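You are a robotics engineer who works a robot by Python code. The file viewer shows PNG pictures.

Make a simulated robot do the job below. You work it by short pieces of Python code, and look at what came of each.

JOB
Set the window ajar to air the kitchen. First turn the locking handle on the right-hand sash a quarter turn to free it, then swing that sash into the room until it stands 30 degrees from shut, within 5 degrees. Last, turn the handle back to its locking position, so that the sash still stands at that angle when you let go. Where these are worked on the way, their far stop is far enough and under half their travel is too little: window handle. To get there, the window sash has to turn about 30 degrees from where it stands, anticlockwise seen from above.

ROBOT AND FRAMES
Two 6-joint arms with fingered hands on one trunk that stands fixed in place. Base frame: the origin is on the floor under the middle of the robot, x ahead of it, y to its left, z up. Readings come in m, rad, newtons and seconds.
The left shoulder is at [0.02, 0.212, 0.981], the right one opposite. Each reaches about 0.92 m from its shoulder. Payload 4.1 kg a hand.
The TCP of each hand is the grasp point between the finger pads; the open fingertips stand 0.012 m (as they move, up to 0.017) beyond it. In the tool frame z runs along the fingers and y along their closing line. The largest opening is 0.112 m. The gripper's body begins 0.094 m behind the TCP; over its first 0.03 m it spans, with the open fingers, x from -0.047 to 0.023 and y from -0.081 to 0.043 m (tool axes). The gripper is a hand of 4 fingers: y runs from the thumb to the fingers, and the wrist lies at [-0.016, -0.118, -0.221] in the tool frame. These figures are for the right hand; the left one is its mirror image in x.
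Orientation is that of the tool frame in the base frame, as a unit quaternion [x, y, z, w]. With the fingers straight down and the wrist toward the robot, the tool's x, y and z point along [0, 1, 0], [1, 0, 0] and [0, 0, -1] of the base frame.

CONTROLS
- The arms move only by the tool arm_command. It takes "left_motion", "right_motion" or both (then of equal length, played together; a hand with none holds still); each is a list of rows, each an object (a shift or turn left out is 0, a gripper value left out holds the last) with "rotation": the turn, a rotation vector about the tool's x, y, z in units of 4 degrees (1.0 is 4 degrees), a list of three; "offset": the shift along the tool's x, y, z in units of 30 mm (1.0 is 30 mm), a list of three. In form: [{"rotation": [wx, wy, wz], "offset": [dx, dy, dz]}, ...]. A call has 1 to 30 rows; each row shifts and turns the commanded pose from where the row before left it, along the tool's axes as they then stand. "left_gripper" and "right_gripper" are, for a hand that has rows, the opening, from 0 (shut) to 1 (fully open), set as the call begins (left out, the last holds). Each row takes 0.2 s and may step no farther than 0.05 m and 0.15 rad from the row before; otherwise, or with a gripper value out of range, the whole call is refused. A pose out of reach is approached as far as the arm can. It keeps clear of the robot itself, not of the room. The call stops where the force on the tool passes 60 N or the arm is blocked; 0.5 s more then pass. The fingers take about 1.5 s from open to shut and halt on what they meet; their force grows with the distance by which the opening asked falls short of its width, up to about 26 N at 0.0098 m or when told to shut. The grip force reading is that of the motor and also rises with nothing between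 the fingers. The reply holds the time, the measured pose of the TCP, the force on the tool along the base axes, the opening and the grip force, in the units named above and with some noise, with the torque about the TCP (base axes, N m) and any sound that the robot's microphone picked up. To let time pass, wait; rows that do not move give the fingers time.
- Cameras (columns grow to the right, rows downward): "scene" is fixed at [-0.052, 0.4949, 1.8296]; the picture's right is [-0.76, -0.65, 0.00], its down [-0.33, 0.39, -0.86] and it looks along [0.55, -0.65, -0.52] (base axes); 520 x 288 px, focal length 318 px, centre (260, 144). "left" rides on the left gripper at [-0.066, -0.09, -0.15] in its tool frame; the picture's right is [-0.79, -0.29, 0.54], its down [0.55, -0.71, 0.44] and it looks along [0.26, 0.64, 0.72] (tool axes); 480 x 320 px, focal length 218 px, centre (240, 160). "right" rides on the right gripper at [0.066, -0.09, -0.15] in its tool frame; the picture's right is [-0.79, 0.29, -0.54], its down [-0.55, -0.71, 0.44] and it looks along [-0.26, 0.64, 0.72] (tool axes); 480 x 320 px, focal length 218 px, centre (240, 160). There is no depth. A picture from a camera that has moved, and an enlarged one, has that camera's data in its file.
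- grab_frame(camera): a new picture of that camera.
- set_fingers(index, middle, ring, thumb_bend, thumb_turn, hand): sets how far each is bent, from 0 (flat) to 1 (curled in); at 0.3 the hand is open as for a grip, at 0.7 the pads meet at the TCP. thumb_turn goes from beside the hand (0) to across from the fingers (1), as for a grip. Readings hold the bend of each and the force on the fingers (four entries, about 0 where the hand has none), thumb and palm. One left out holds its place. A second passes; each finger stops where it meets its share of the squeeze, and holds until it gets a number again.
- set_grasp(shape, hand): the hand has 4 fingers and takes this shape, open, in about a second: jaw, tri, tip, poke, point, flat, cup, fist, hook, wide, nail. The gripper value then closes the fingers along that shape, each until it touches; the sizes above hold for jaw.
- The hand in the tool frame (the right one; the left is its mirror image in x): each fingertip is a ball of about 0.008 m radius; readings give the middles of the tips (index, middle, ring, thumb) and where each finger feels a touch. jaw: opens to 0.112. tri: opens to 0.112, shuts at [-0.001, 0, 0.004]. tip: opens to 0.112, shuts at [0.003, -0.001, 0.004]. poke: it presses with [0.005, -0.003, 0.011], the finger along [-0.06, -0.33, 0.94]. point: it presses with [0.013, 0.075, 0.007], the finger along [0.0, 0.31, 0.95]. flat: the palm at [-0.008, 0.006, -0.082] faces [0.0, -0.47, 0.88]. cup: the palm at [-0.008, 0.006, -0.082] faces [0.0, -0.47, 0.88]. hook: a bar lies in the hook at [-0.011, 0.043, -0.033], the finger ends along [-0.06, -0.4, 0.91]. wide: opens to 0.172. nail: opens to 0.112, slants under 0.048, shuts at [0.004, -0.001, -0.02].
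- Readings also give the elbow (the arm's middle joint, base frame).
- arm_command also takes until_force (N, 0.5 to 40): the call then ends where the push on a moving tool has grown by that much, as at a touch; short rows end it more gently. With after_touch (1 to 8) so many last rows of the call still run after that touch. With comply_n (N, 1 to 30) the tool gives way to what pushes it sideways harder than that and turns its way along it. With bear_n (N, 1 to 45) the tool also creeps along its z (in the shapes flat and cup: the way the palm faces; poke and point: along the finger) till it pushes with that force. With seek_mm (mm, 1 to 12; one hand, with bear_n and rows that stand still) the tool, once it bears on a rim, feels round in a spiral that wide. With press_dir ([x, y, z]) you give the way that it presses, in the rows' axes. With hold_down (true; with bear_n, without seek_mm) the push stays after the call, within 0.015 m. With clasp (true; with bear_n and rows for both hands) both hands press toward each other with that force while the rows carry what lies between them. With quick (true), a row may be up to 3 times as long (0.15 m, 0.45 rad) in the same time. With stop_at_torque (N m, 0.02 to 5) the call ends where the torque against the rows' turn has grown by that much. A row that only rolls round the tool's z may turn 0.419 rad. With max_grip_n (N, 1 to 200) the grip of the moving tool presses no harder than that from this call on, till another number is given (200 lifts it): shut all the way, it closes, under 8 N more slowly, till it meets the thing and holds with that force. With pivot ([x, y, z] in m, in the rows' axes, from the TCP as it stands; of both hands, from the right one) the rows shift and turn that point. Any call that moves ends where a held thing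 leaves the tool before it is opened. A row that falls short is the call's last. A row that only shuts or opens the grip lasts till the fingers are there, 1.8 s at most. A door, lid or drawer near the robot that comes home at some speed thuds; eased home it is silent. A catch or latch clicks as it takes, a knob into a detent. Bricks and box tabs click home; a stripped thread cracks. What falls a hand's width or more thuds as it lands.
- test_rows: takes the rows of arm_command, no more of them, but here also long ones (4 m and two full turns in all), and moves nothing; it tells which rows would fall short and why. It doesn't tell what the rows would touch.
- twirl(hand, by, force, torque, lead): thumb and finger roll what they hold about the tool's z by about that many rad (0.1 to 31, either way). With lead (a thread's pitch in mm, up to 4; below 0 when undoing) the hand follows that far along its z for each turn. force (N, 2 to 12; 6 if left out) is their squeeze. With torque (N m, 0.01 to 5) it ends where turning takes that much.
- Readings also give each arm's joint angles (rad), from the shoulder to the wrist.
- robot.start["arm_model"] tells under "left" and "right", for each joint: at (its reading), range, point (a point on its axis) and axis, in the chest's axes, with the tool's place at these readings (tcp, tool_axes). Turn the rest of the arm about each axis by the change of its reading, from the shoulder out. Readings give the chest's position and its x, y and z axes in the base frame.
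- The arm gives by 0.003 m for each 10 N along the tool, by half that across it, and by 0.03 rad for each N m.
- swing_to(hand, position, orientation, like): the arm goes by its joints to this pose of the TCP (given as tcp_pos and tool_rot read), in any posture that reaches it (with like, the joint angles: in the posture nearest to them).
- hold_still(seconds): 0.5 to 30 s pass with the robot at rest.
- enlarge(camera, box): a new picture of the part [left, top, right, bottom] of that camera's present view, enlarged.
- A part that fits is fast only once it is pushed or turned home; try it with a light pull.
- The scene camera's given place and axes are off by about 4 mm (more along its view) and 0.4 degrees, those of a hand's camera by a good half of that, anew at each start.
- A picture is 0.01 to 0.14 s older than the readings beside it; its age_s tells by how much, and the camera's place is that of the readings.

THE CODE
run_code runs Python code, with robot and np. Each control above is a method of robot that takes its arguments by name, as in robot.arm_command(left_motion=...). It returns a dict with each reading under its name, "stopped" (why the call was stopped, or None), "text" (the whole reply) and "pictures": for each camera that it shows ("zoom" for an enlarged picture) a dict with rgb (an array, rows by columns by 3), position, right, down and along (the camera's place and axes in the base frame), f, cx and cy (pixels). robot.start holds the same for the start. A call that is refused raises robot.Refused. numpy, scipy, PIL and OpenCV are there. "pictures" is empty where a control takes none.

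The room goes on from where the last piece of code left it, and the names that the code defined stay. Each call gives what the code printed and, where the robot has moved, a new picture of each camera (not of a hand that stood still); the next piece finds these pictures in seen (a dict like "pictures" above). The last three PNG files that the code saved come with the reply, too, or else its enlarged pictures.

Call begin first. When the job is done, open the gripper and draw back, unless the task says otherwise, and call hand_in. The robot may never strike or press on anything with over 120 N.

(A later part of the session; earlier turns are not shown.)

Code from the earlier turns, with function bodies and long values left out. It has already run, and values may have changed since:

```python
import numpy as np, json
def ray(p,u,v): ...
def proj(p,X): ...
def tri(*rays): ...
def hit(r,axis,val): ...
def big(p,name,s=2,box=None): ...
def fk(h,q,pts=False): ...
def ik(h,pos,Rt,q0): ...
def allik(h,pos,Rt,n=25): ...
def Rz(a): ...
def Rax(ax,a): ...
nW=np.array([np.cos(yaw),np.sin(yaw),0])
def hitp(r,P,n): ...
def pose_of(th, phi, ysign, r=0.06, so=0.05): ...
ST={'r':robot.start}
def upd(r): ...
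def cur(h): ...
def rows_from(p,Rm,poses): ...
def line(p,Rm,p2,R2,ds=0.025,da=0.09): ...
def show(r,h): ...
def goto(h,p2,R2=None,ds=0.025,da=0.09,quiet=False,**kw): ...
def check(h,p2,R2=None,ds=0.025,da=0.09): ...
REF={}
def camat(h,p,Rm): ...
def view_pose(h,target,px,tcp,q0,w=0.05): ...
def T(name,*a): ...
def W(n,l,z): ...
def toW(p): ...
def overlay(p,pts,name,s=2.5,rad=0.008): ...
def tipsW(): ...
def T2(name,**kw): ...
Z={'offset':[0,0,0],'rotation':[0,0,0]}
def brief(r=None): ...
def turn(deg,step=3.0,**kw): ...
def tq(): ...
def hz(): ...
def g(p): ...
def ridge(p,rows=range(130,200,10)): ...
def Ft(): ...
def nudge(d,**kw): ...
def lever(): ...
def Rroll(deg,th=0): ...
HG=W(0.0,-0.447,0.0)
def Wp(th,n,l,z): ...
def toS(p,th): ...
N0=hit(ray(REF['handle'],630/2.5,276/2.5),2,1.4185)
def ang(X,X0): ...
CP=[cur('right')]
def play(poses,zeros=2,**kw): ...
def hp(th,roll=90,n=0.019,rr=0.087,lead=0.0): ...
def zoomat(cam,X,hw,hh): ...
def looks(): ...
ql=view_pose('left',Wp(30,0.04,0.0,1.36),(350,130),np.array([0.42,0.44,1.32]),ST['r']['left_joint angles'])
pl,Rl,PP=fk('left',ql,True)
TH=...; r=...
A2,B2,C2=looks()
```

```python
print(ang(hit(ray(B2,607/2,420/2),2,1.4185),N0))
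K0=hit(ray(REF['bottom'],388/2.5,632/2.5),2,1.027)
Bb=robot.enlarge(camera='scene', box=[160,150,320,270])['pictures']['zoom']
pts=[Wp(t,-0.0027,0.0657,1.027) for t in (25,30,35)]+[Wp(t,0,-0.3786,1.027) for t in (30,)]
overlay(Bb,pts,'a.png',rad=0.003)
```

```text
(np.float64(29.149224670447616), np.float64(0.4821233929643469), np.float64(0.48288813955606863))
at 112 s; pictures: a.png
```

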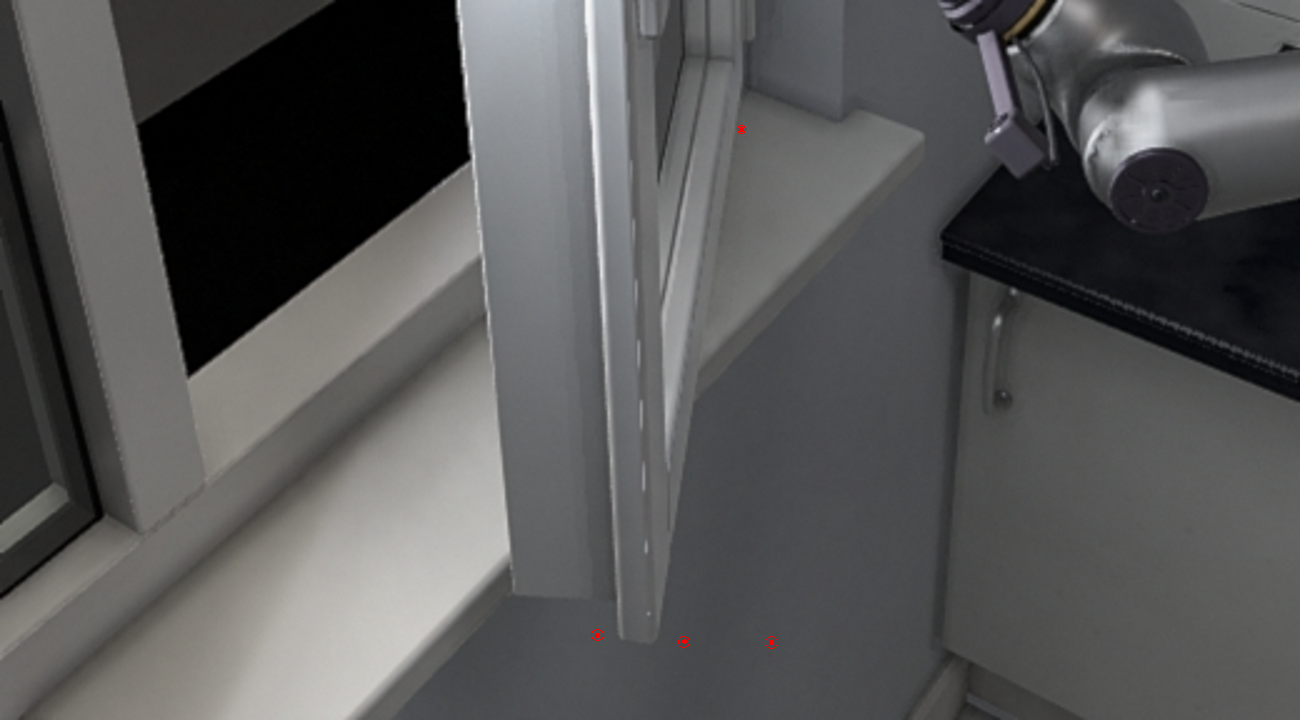

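```python
r=play([hp(t) for t in (27.25,27.5,27.75,28.0)],until_force=12);TH=28
r=play([CP[0]]*1,zeros=4,right_gripper=0.6)
print(r['right_fingertips'],r.get('right_touch'),r['right_bend'])
r=upd(robot.hold_still(seconds=2.0))
def sz(): return robot.enlarge(camera='scene', box=[210,95,340,167])['pictures']['zoom']
B3=sz();big(B3,'a.png',2)
```

```text
t 113.0 None W [ 0.1992 -0.1107  1.4183] roll 89.9 yaw 28.0 Ftool [-0.2 -2.   0.8] Ttool [-0.09 -0.04 -0.01] w 0.0001 [0.1, 0.1, 0.0, 0.1, 2.1, 0.1]
t 115.0 None W [ 0.1993 -0.1108  1.4185] roll 90.1 yaw 28.0 Ftool [-0.  -0.2  0.3] Ttool [-0.04 -0.01 -0.01] w 0.066 [0.0, 0.1, 0.0, 0.0, 0.1, 0.0]
[[0.0099, 0.041, 0.0053], [-0.0109, 0.041, 0.0056], [-0.0319, 0.0408, 0.0], [-0.0003, -0.0428, 0.0033]] None [0.46, 0.46, 0.46, 0.47, 0.99]
at 117 s; pictures: scene, right, a.png
```

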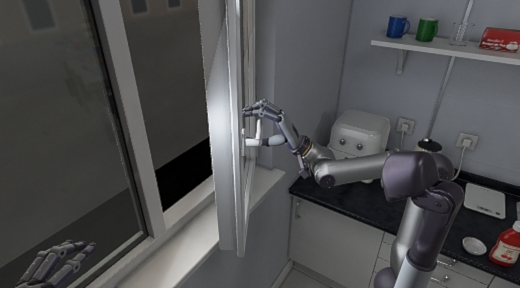

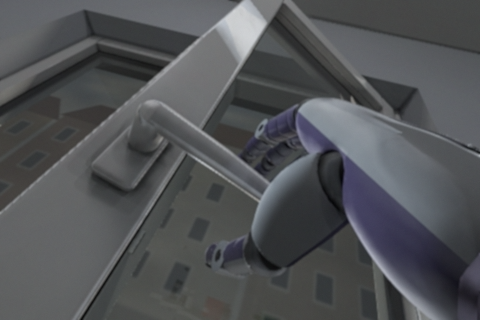

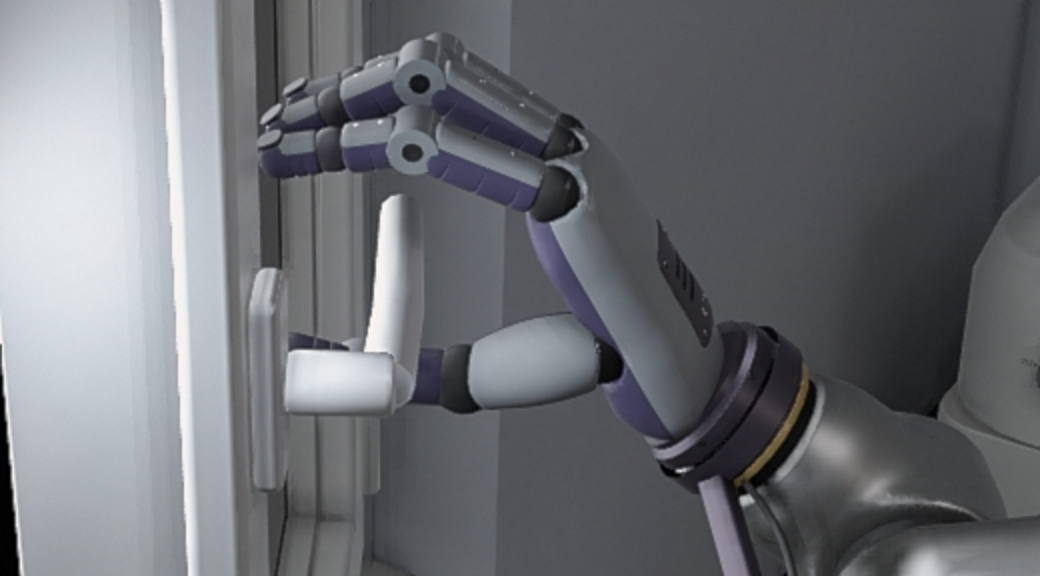

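```python
from scipy.optimize import brentq
th_neck=ang(hit(ray(B3,398/2,384/2),2,1.4185),N0);print(th_neck)
def edge():
    p=robot.enlarge(camera='scene', box=[170,130,300,202])['pictures']['zoom']
    G=g(p);v=120;row=G[v-3:v+4].mean(0)
    d=np.diff(row[:270]);lo=90
    i=lo+int(np.argmax(d[lo:]>0.5*d[lo:].max()));i=i+int(np.argmax(d[i:i+3]))
    a,b,c=d[i-1:i+2];u=i+1+0.5*(a-c)/(a-2*b+c)
    return p,u,v
def edge_ang(nb):
    p,u,v=edge();o,d=ray(p,u,v);nn=np.array([-d[1],d[0],0])
    return brentq(lambda t:(Wp(t,nb,0.052,1.3)-o)@nn,0,60)
p,u,v=edge();o,d=ray(p,u,v);nn=np.array([-d[1],d[0],0])
NB=brentq(lambda nb:(Wp(th_neck[0],nb,0.052,1.3)-o)@nn,-0.2,0.05);print(u,NB)
def sash(): return edge_ang(NB)
print(sash())
def hq(th,a,off,lead=0.0,n=0.027,rr=0.076):
    # a: lever angle; off: TCP offset from the lever's middle line along tool -y; lead: extra roll (deg, clockwise)
    p,Rm=hp(th,a,n,rr);c=p+Rm@np.array([0,-off+0.03,0])
    R2=Rroll(a-lead,th)
    return c-R2@np.array([0,0.03,0]),R2
r=play(line(*CP[0],*hq(30,90,0.0),ds=0.004,da=0.02),until_force=5);print(sash())
r=play(line(*CP[0],*hq(30,90,0.024),ds=0.004,da=0.02),until_force=5);print(sash(),r.get('right_touch'))
B3=sz();big(B3,'a.png',2)
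```

```text
(np.float64(30.15192566690233), np.float64(0.48380525799290375), np.float64(0.48288813955606863))
167.6499227202473 -0.08347419321066604
30.152005267266453
t 119.0 None W [ 0.2247 -0.1115  1.4187] roll 90.0 yaw 30.1 Ftool [ 0.3 -0.1  0.2] Ttool [-0.02  0.03 -0.05] w 0.066 [0.1, 0.0, 0.1, 0.0, 0.1, 0.0]
30.15259735771462
t 121.0 None W [ 0.2226 -0.1112  1.3943] roll 90.0 yaw 30.0 Ftool [-0.1 -0.2  0.1] Ttool [ 0.02 -0.   -0.01] w 0.066 [0.0, 0.0, 0.0, 0.0, 0.1, 0.0]
30.151913614608677 None
at 121 s; pictures: scene, right, a.png
```

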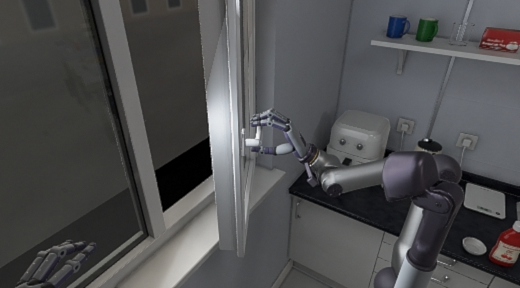

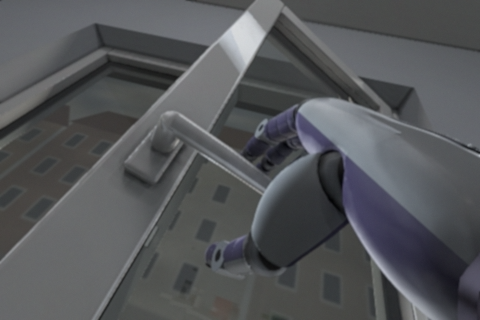

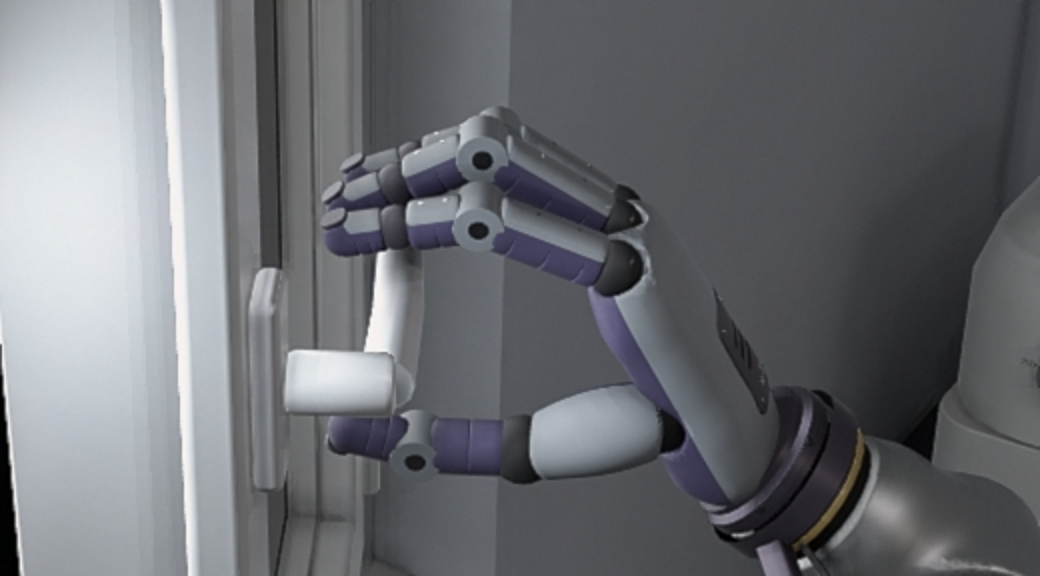

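```python
def state(th=None):
    r=ST['r'];p,Rm=cur('right');s=sash();t=r.get('right_touch') or [None]*4
    out=[]
    for c in t[:3]:
        if c is None: out.append(None);continue
        w=toS(p+Rm@(np.array(c)-np.array([0,0.009,0])),s)
        out.append((round(float(np.degrees(np.arctan2(0.033-w[1],1.4185-w[2]))),1),round(float(np.hypot(0.033-w[1],1.4185-w[2])),3),c[2]))
    F=np.array(r.get('right_mean force',r['right_force']));Tq=np.array(r['right_ft_torque'])
    ax=Rz(np.radians(s))@nW;c0=Wp(s,0.04,0.033,1.4185)
    tau=(Tq+np.cross(p-c0,F))@ax
    tn=min(toS(x,s)[0] for x in tipsW())-0.008
    print('    sash %.2f tau %.2f tipgap %.4f'%(s,tau,tn),out)
    return s,tau,tn,out
for off in (0.030,0.036,0.042,0.048,0.054):
    r=play(line(*CP[0],*hq(30,90,off),ds=0.002,da=0.02),until_force=20)
    s,tau,tn,out=state()
    if r['stopped'] or abs(s-30)>1.5 or abs(tau)>2.7:break
B3=sz();big(B3,'a.png',2)
```

```text
t 122.4 None W [ 0.2238 -0.1116  1.3888] roll 90.0 yaw 30.0 Ftool [-0.3  0.6 -0.1] Ttool [ 0.02 -0.02  0.  ] w 0.0661 [0.8, 0.1, 0.0, 0.1, 0.0, 0.0]
    sash 30.15 tau -0.05 tipgap 0.0114 [(88.7, 0.067, -0.013), None, None]
t 124.1 None W [ 0.2224 -0.1105  1.3861] roll 90.1 yaw 29.8 Ftool [-0.6  8.9  1.2] Ttool [0.15 0.02 0.  ] w 0.0688 [7.2, 0.2, 2.7, 0.0, 0.0, 0.0]
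    sash 30.23 tau -0.71 tipgap 0.0102 [(89.3, 0.065, -0.0131), None, (89.2, 0.111, -0.0093)]
t 125.8 None W [ 0.2258 -0.1116  1.3854] roll 90.1 yaw 30.1 Ftool [-1.1 21.   1.8] Ttool [ 0.35  0.   -0.01] w 0.0687 [15.1, 1.1, 5.5, 0.0, 0.0, 0.1]
    sash 30.46 tau -1.65 tipgap 0.0124 [(89.2, 0.064, -0.0139), (88.6, 0.087, -0.007), (88.8, 0.109, -0.008)]
t 127.5 None W [ 0.2271 -0.1139  1.3857] roll 90.3 yaw 30.0 Ftool [-0.8 32.2  1.4] Ttool [0.42 0.08 0.05] w 0.0688 [23.2, 1.2, 8.9, 0.0, 0.1, 0.1]
    sash 30.76 tau -2.47 tipgap 0.0128 [(89.8, 0.066, -0.0124), (88.6, 0.089, -0.0081), (89.6, 0.11, -0.0095)]
t 129.2 None W [ 0.2278 -0.1146  1.3822] roll 90.0 yaw 29.9 Ftool [-0.6 37.1  1.7] Ttool [0.47 0.1  0.18] w 0.0688 [30.0, 0.5, 7.2, 0.1, 0.0, 0.0]
    sash 30.80 tau -2.73 tipgap 0.0130 [(85.6, 0.067, -0.0125), (85.6, 0.088, -0.0089), (86.5, 0.11, -0.0078)]
at 129 s; pictures: scene, right, a.png
```

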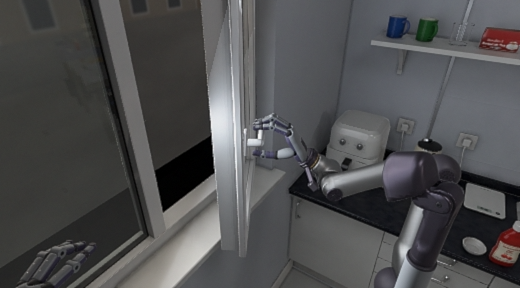

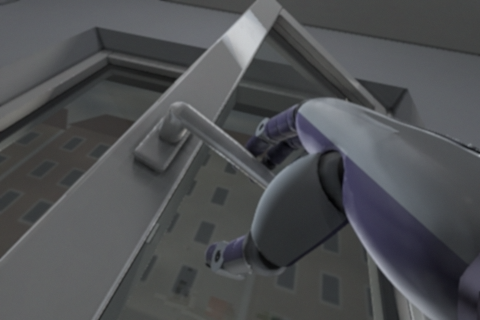

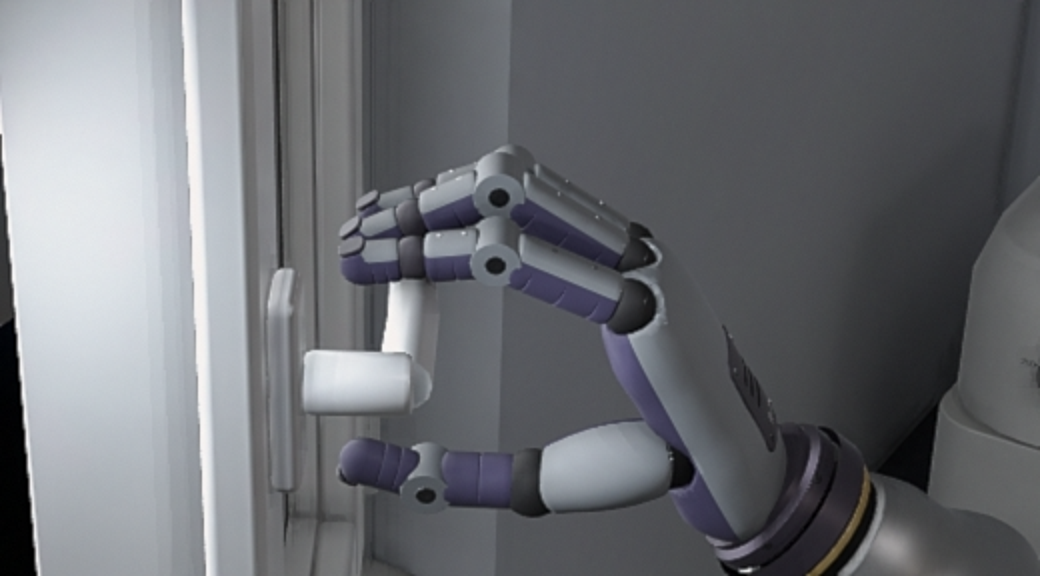

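```python
A_=83;KW=dict(off=0.048,lead=2.0,rr=0.074)
r=play(line(*CP[0],*hq(29.8,A_,**KW),ds=0.002,da=0.02),until_force=12);s,tau,tn,out=state()
for a2 in (77,69,60,50,40):
    if r['stopped'] or abs(s-30)>2.5 or abs(tau)>3.4 or tn<0.003:break
    r=play([hq(29.8,a,**KW) for a in np.linspace(A_,a2,6)[1:]],until_force=12);A_=a2
    s,tau,tn,out=state()
print(A_)
B3=sz();big(B3,'a.png',2)
```

```text
t 131.7 None W [ 0.2291 -0.1076  1.3778] roll 80.8 yaw 30.0 Ftool [-2.4 36.8  1.2] Ttool [0.51 0.11 0.09] w 0.068 [28.1, 0.1, 8.8, 0.0, 0.1, 0.0]
    sash 30.69 tau -2.81 tipgap 0.0118 [(81.2, 0.066, -0.0127), None, (82.3, 0.11, -0.0089)]
t 133.3 None W [ 0.2328 -0.1024  1.3697] roll 74.8 yaw 29.9 Ftool [-4.  36.2  1.4] Ttool [0.47 0.08 0.14] w 0.0677 [27.4, 0.0, 9.1, 0.0, 0.1, 0.1]
    sash 30.62 tau -2.71 tipgap 0.0112 [(74.7, 0.065, -0.0132), None, (74.8, 0.109, -0.0084)]
t 135.0 None W [ 0.2346 -0.0977  1.3612] roll 66.6 yaw 29.8 Ftool [-3.7 35.6  1.1] Ttool [0.44 0.19 0.08] w 0.0674 [26.0, 0.0, 10.2, 0.0, 0.0, 0.0]
    sash 30.61 tau -2.79 tipgap 0.0103 [(67.7, 0.068, -0.0129), None, (67.8, 0.11, -0.0096)]
t 136.6 None W [ 0.2391 -0.0888  1.3533] roll 57.9 yaw 29.7 Ftool [-5.4 36.1  1.7] Ttool [0.46 0.11 0.16] w 0.0675 [26.3, 0.0, 10.2, 0.1, 0.0, 0.0]
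    sash 30.59 tau -2.78 tipgap 0.0106 [(58.8, 0.066, -0.0133), None, (59.0, 0.109, -0.0088)]
t 138.2 None W [ 0.2457 -0.0771  1.3437] roll 47.6 yaw 29.7 Ftool [-5.3 35.7  1.7] Ttool [0.48 0.15 0.08] w 0.068 [24.2, 0.0, 11.8, 0.0, 0.1, 0.0]
    sash 30.44 tau -2.85 tipgap 0.0111 [(47.5, 0.066, -0.0129), None, (47.8, 0.111, -0.0095)]
t 139.9 None W [ 0.2524 -0.0643  1.3392] roll 37.3 yaw 29.7 Ftool [-6.1 35.9  2.1] Ttool [0.51 0.16 0.1 ] w 0.0677 [24.7, 0.0, 11.5, 0.0, 0.0, 0.0]
    sash 30.38 tau -2.84 tipgap 0.0108 [(36.9, 0.066, -0.0128), None, (37.5, 0.109, -0.0088)]
40
at 140 s; pictures: scene, right, a.png
```

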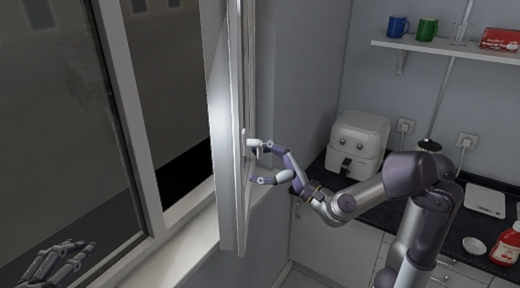

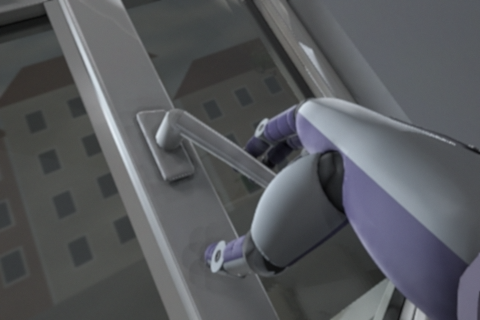

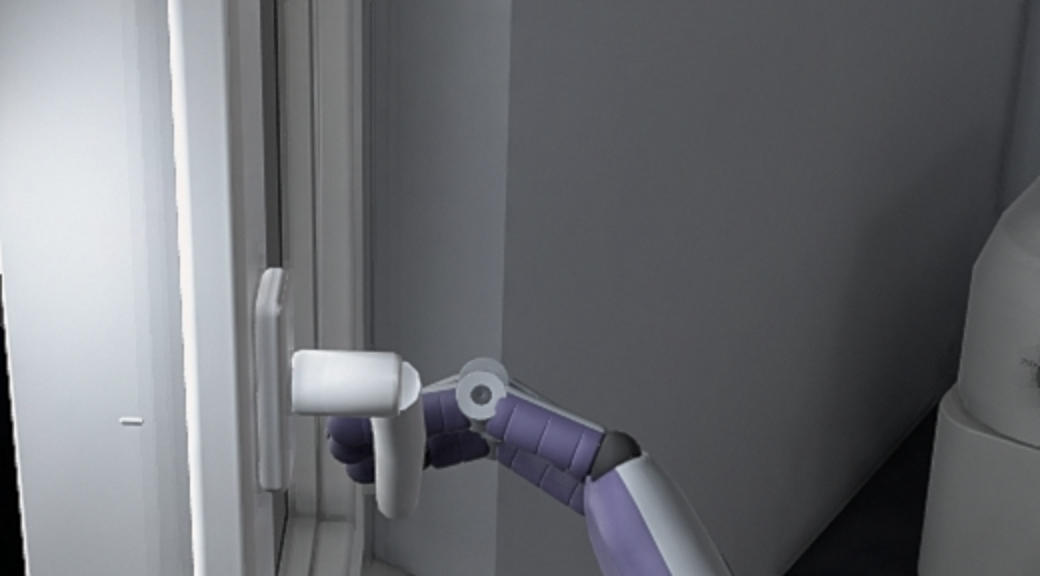

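```python
for a2 in (30,20,12,7,4,2,0.5,-1,-2.5):
    r=play([hq(29.8,a,**KW) for a in np.linspace(A_,a2,max(2,int((A_-a2)/2)+1))[1:]],until_force=8);A_=a2
    s,tau,tn,out=state()
    if r['stopped'] or abs(s-30)>2.5 or abs(tau)>3.15 or tn<0.003:break
print(A_)
B3=sz();big(B3,'a.png',2)
C3=robot.enlarge(camera='right', box=[100,90,310,310])['pictures']['zoom'];big(C3,'b.png',2)
```

```text
t 141.4 None W [ 0.2585 -0.0521  1.3351] roll 27.5 yaw 29.7 Ftool [-4.5 35.6  2.7] Ttool [0.5  0.16 0.11] w 0.0683 [24.0, 0.0, 11.6, 0.1, 0.0, 0.0]
    sash 30.23 tau -2.82 tipgap 0.0110 [(26.4, 0.066, -0.0134), None, (27.5, 0.112, -0.0089)]
t 143.2 None W [ 0.2655 -0.0394  1.3355] roll 17.7 yaw 29.7 Ftool [-4.5 36.1  2.7] Ttool [0.46 0.18 0.04] w 0.068 [24.6, 0.1, 11.9, 0.0, 0.0, 0.0]
    sash 30.23 tau -2.90 tipgap 0.0107 [(16.9, 0.067, -0.0124), None, (17.7, 0.11, -0.0087)]
t 144.6 None W [ 0.271  -0.0305  1.3364] roll 9.9 yaw 29.8 Ftool [-4.4 36.1  1.9] Ttool [0.53 0.14 0.11] w 0.0679 [25.6, 0.1, 11.4, 0.0, 0.0, 0.1]
    sash 30.16 tau -2.85 tipgap 0.0114 [(9.7, 0.067, -0.014), None, (10.3, 0.111, -0.0087)]
t 145.6 None W [ 0.2726 -0.0225  1.34  ] roll 4.4 yaw 29.7 Ftool [-5.  36.1  2.7] Ttool [0.47 0.13 0.1 ] w 0.0677 [25.2, 0.0, 11.3, 0.0, 0.0, 0.0]
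    sash 30.15 tau -2.82 tipgap 0.0088 [(4.7, 0.065, -0.0129), None, (4.7, 0.109, -0.0088)]
t 146.4 None W [ 0.2755 -0.0196  1.3406] roll 1.6 yaw 29.8 Ftool [-5.8 35.5  2.1] Ttool [0.49 0.2  0.13] w 0.0679 [24.8, 0.0, 12.3, 0.0, 0.0, 0.0]
    sash 30.15 tau -2.79 tipgap 0.0098 [(2.2, 0.066, -0.0141), None, (1.9, 0.11, -0.0084)]
t 147.2 None W [ 0.2762 -0.0171  1.3417] roll -0.4 yaw 29.6 Ftool [-5.3 35.9  2.5] Ttool [0.49 0.2  0.1 ] w 0.0678 [24.4, 0.0, 12.1, 0.0, 0.0, 0.1]
    sash 30.15 tau -2.83 tipgap 0.0093 [(0.2, 0.066, -0.0133), None, (0.2, 0.109, -0.0089)]
t 148.1 None W [ 0.2778 -0.0162  1.3427] roll -1.7 yaw 29.7 Ftool [-6.2 37.3  1.8] Ttool [0.48 0.17 0.06] w 0.0678 [24.5, 0.2, 12.6, 0.0, 0.0, 0.1]
    heard: thud
    sash 30.13 tau -2.99 tipgap 0.0102 [(-1.0, 0.066, -0.0133), None, (-0.3, 0.11, -0.009)]
t 149.2 None W [ 0.2776 -0.0154  1.3431] roll -3.0 yaw 29.5 Ftool [-5.5 41.1  2.9] Ttool [ 0.58  0.26 -0.05] w 0.0682 [25.5, 0.8, 16.0, 0.0, 0.1, 0.0]
    sash 30.13 tau -3.38 tipgap 0.0114 [(-1.3, 0.068, -0.0127), (-1.4, 0.088, -0.0077), (-0.5, 0.11, -0.0087)]
-1
at 149 s; pictures: scene, right, a.png, b.png
```

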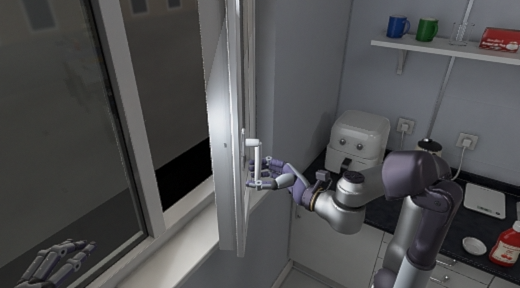

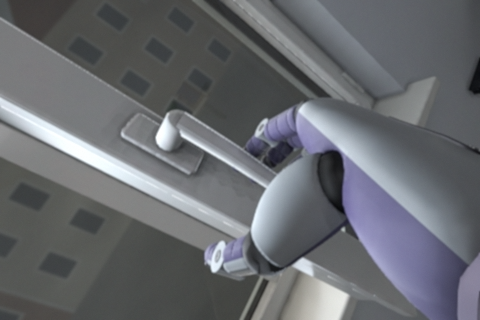

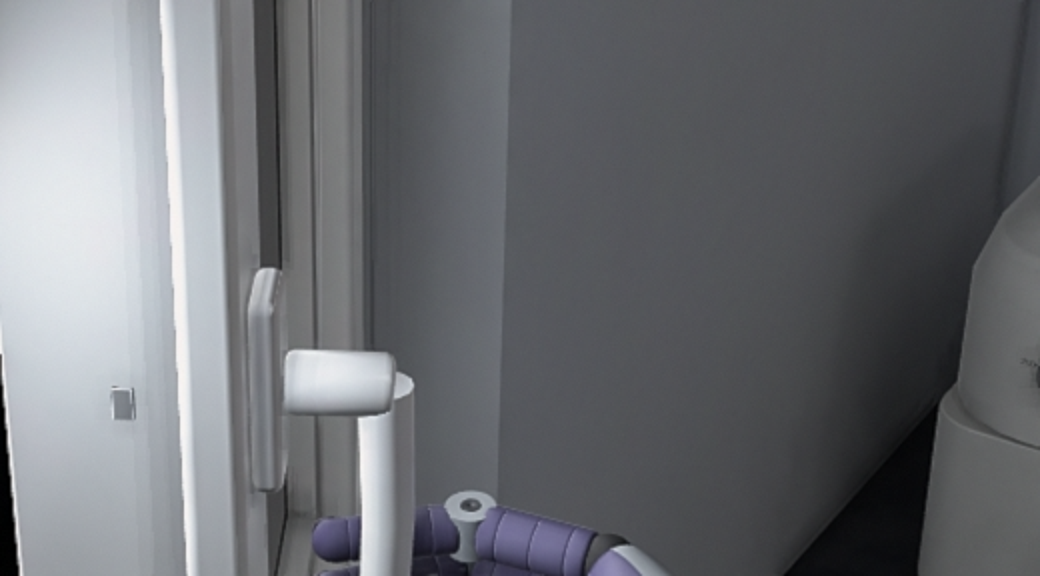

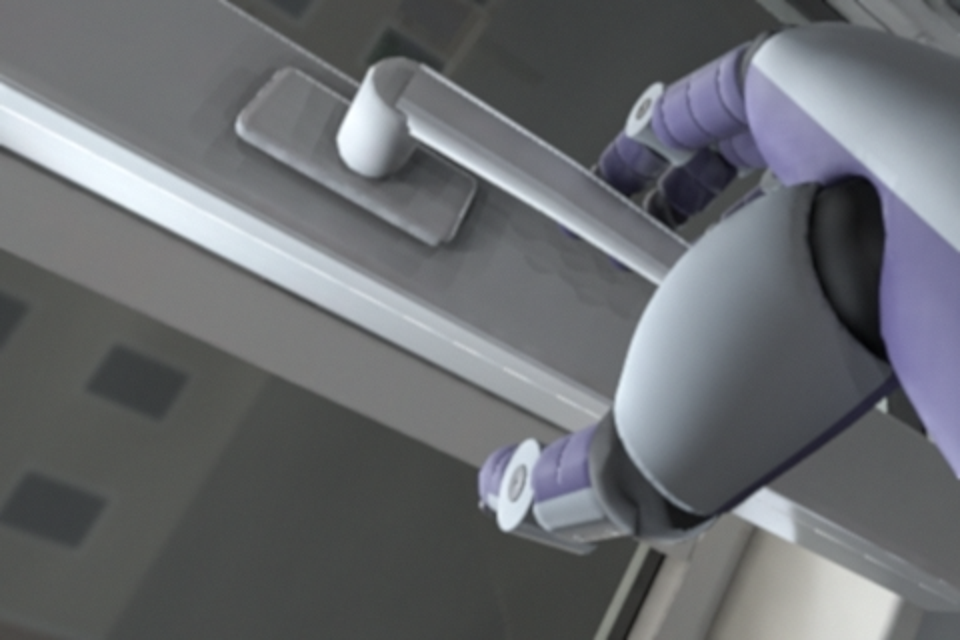

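```python
for off,ld,a in ((0.038,1,0),(0.028,0,0),(0.018,0,0),(0.0,0,0)):
    r=play(line(*CP[0],*hq(29.8,a,off,ld,rr=0.074),ds=0.002,da=0.01));s,tau,tn,out=state()
```

```text
t 151.3 None W [ 0.2744 -0.0201  1.3428] roll -1.3 yaw 29.6 Ftool [-6.  23.7  1. ] Ttool [0.24 0.2  0.11] w 0.0654 [14.5, 0.0, 7.6, 0.0, 0.0, 0.0]
    sash 30.10 tau -1.85 tipgap 0.0102 [(-0.1, 0.066, -0.0122), None, (-0.5, 0.108, -0.0087)]
t 153.4 None W [ 0.2735 -0.0209  1.3432] roll -0.1 yaw 29.7 Ftool [-0.2  0.9 -0.2] Ttool [-0.02  0.01  0.01] w 0.0664 [0.0, 0.0, 0.1, 0.0, 0.0, 0.1]
    sash 30.03 tau -0.06 tipgap 0.0111 [None, None, None]
t 155.1 None W [ 0.2693 -0.0286  1.3426] roll -0.1 yaw 29.7 Ftool [-0.1  0.   0.2] Ttool [ 0.01  0.02 -0.02] w 0.0675 [0.0, 0.1, 0.0, 0.0, 0.0, 0.0]
    sash 30.03 tau -0.02 tipgap 0.0113 [None, None, None]
t 157.4 None W [ 0.2585 -0.0437  1.3437] roll -0.1 yaw 29.7 Ftool [-0.1  0.2 -0.4] Ttool [-0.   -0.01 -0.  ] w 0.0675 [0.0, 0.0, 0.1, 0.0, 0.1, 0.0]
    sash 30.03 tau -0.02 tipgap 0.0096 [None, None, None]
at 157 s; pictures: scene, right, 223_zoom.png, 225_zoom.png, 227_zoom.png
```

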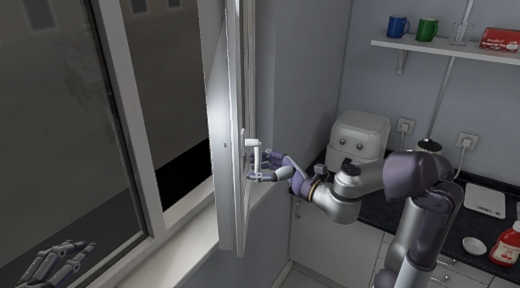

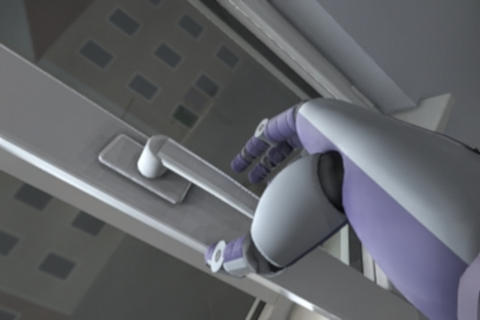

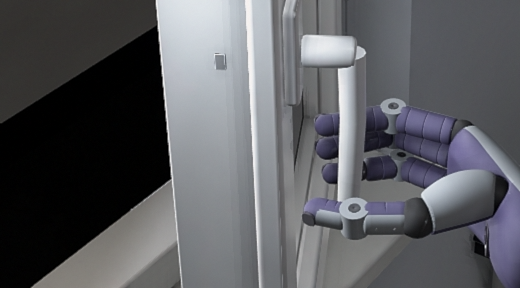

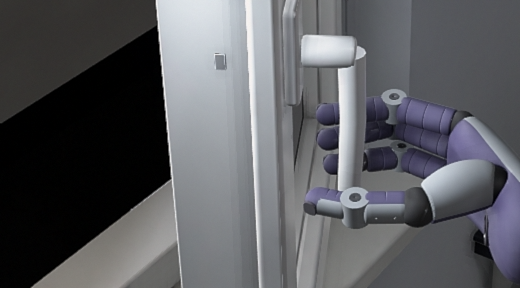

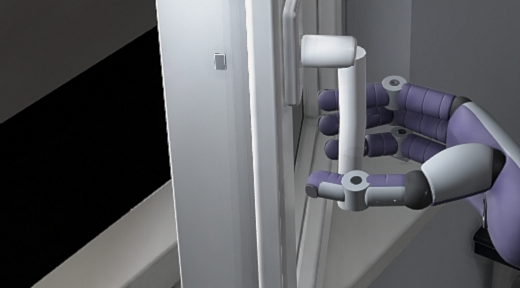

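```python
p,Rm=CP[0]
p1=p-0.06*Rm[:,2]
p2=p1+np.array([-0.02,-0.10,0.0])
check('right',p1,Rm);check('right',p2,Rm)
poses=line(p,Rm,p1,Rm,ds=0.01)+line(p1,Rm,p2,Rm,ds=0.015)
print(robot.test_rows(right_motion=rows_from(p,Rm,poses))['text'])
print(toS(p2,30))
```

```text
[ 0.381 -0.038  1.344] [-1.16 -0.09  0.    1.91  1.46 -1.17 -0.08] 0.0 elbow [ 0.02 -0.34  1.33] wrist [ 0.13 -0.08  1.33]
[ 0.356 -0.056  1.344] [-1.22 -0.16  0.    1.95  1.49 -1.22 -0.12] 0.0 elbow [ 0.01 -0.36  1.32] wrist [ 0.11 -0.1   1.33]
[ 0.389 -0.053  1.344] [-1.11 -0.12  0.    1.92  1.46 -1.12 -0.09] 0.0 elbow [ 0.02 -0.35  1.33] wrist [ 0.14 -0.09  1.33]
[ 0.371 -0.088  1.344] [-1.11 -0.23  0.    1.97  1.49 -1.11 -0.15] 0.0 elbow [-0.   -0.38  1.31] wrist [ 0.12 -0.13  1.33]
[ 0.354 -0.122  1.344] [-1.11 -0.34  0.    2.01  1.52 -1.1  -0.24] 0.0 elbow [-0.02 -0.41  1.29] wrist [ 0.11 -0.16  1.33]
[ 0.336 -0.156  1.344] [-1.1  -0.46  0.    2.04  1.57 -1.09 -0.34] 0.0 elbow [-0.04 -0.44  1.27] wrist [ 0.09 -0.2   1.33]
every row is in reach
right fingertips at the last pose, as now bent (base frame): [[0.367, -0.187, 1.354], [0.367, -0.187, 1.333], [0.363, -0.189, 1.312], [0.315, -0.122, 1.343]]
[ 0.1622 -0.0337  1.3445]
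at 157 s; pictures: scene
```

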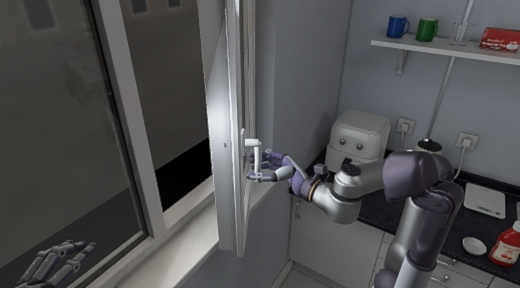

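```python
r=play(poses,until_force=8);print(sash())
r=upd(robot.arm_command(right_motion=[Z]*3,right_gripper=1.0))
r=goto('left',np.array([0.34,0.44,1.30]),None,quiet=True);print(r['stopped'])
for k in range(2):
    r=upd(robot.hold_still(seconds=5));print(r['t'],sash())
B3=robot.enlarge(camera='scene', box=[190,110,320,182])['pictures']['zoom'];big(B3,'a.png',2)
Bb=robot.enlarge(camera='scene', box=[160,150,320,270])['pictures']['zoom']
overlay(Bb,[Wp(t,-0.0027,0.0657,1.027) for t in (25,30,35)],'b.png',rad=0.003)
big(robot.grab_frame(camera='scene')['pictures']['scene'],'c.png',2.5)
```

```text
t 164.4 None W [ 0.3446 -0.1706  1.3445] roll -0.1 yaw 29.7 Ftool [ 0.6 -0.2 -0.8] Ttool [0.   0.03 0.  ] w 0.0675 [0.0, 0.0, 0.0, 0.0, 0.0, 0.1]
30.033566332125393
None
172.1 30.033380841066624
177.1 30.033391548907193
at 177 s; pictures: scene, right, left, a.png, b.png, c.png
```

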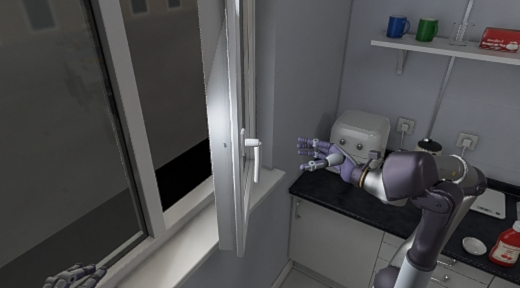

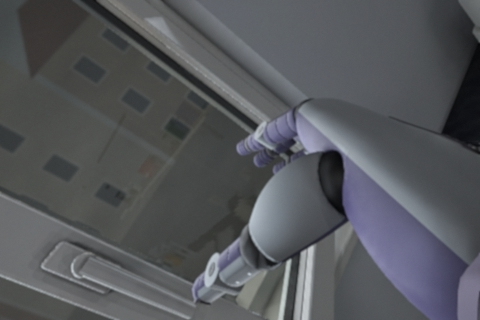

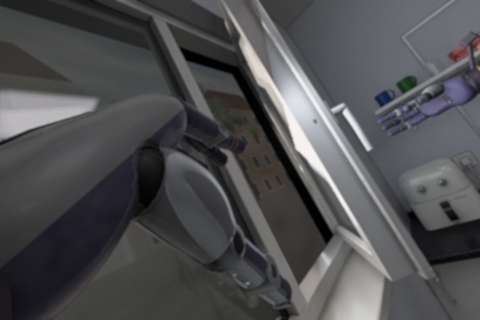

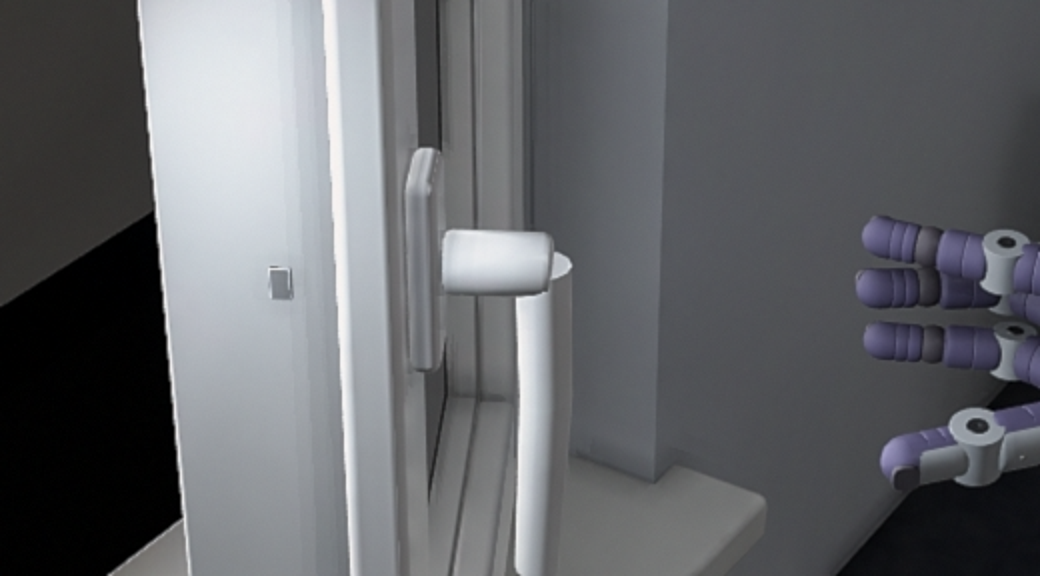

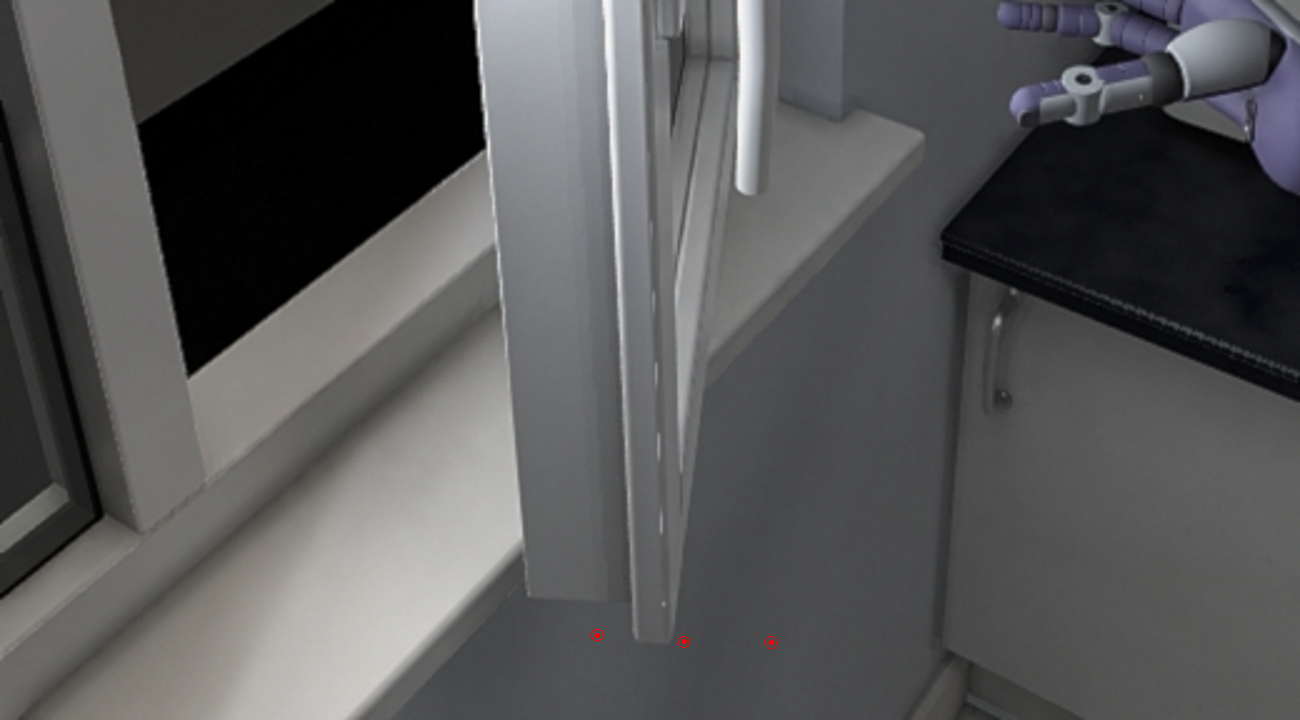

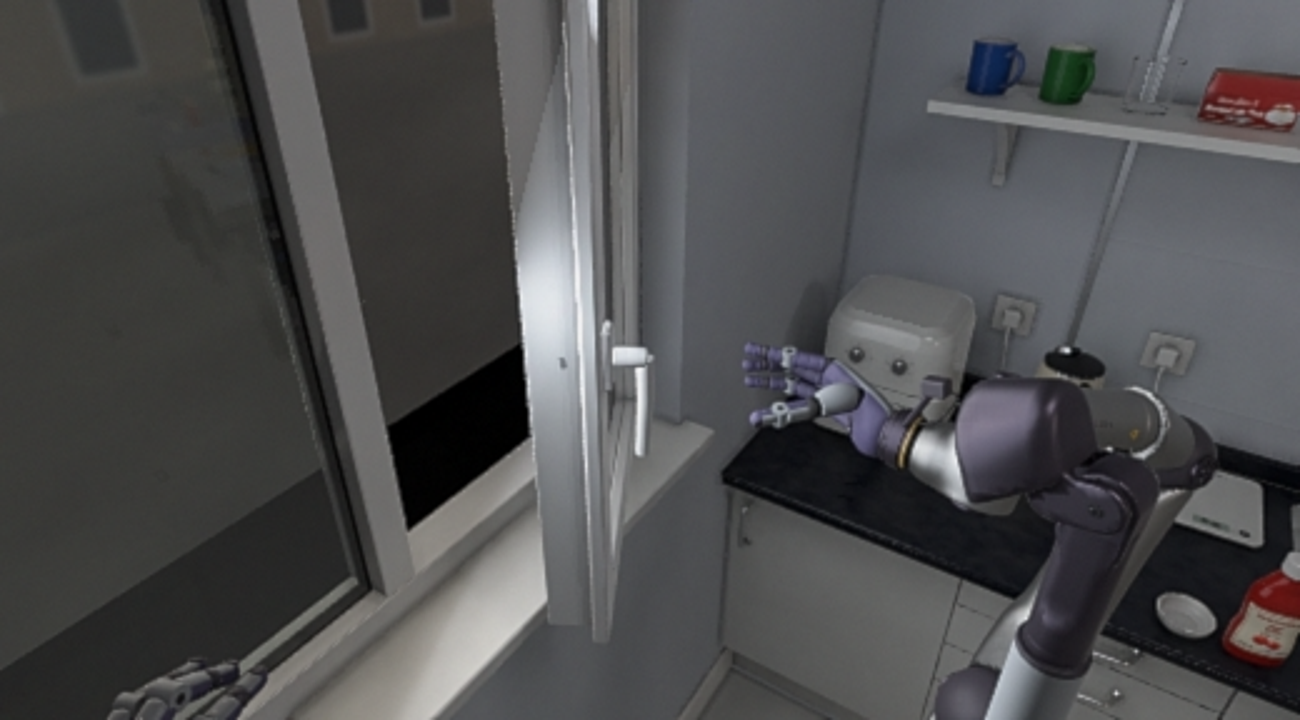

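Request:
hand_in()

```text
Handed in.
```

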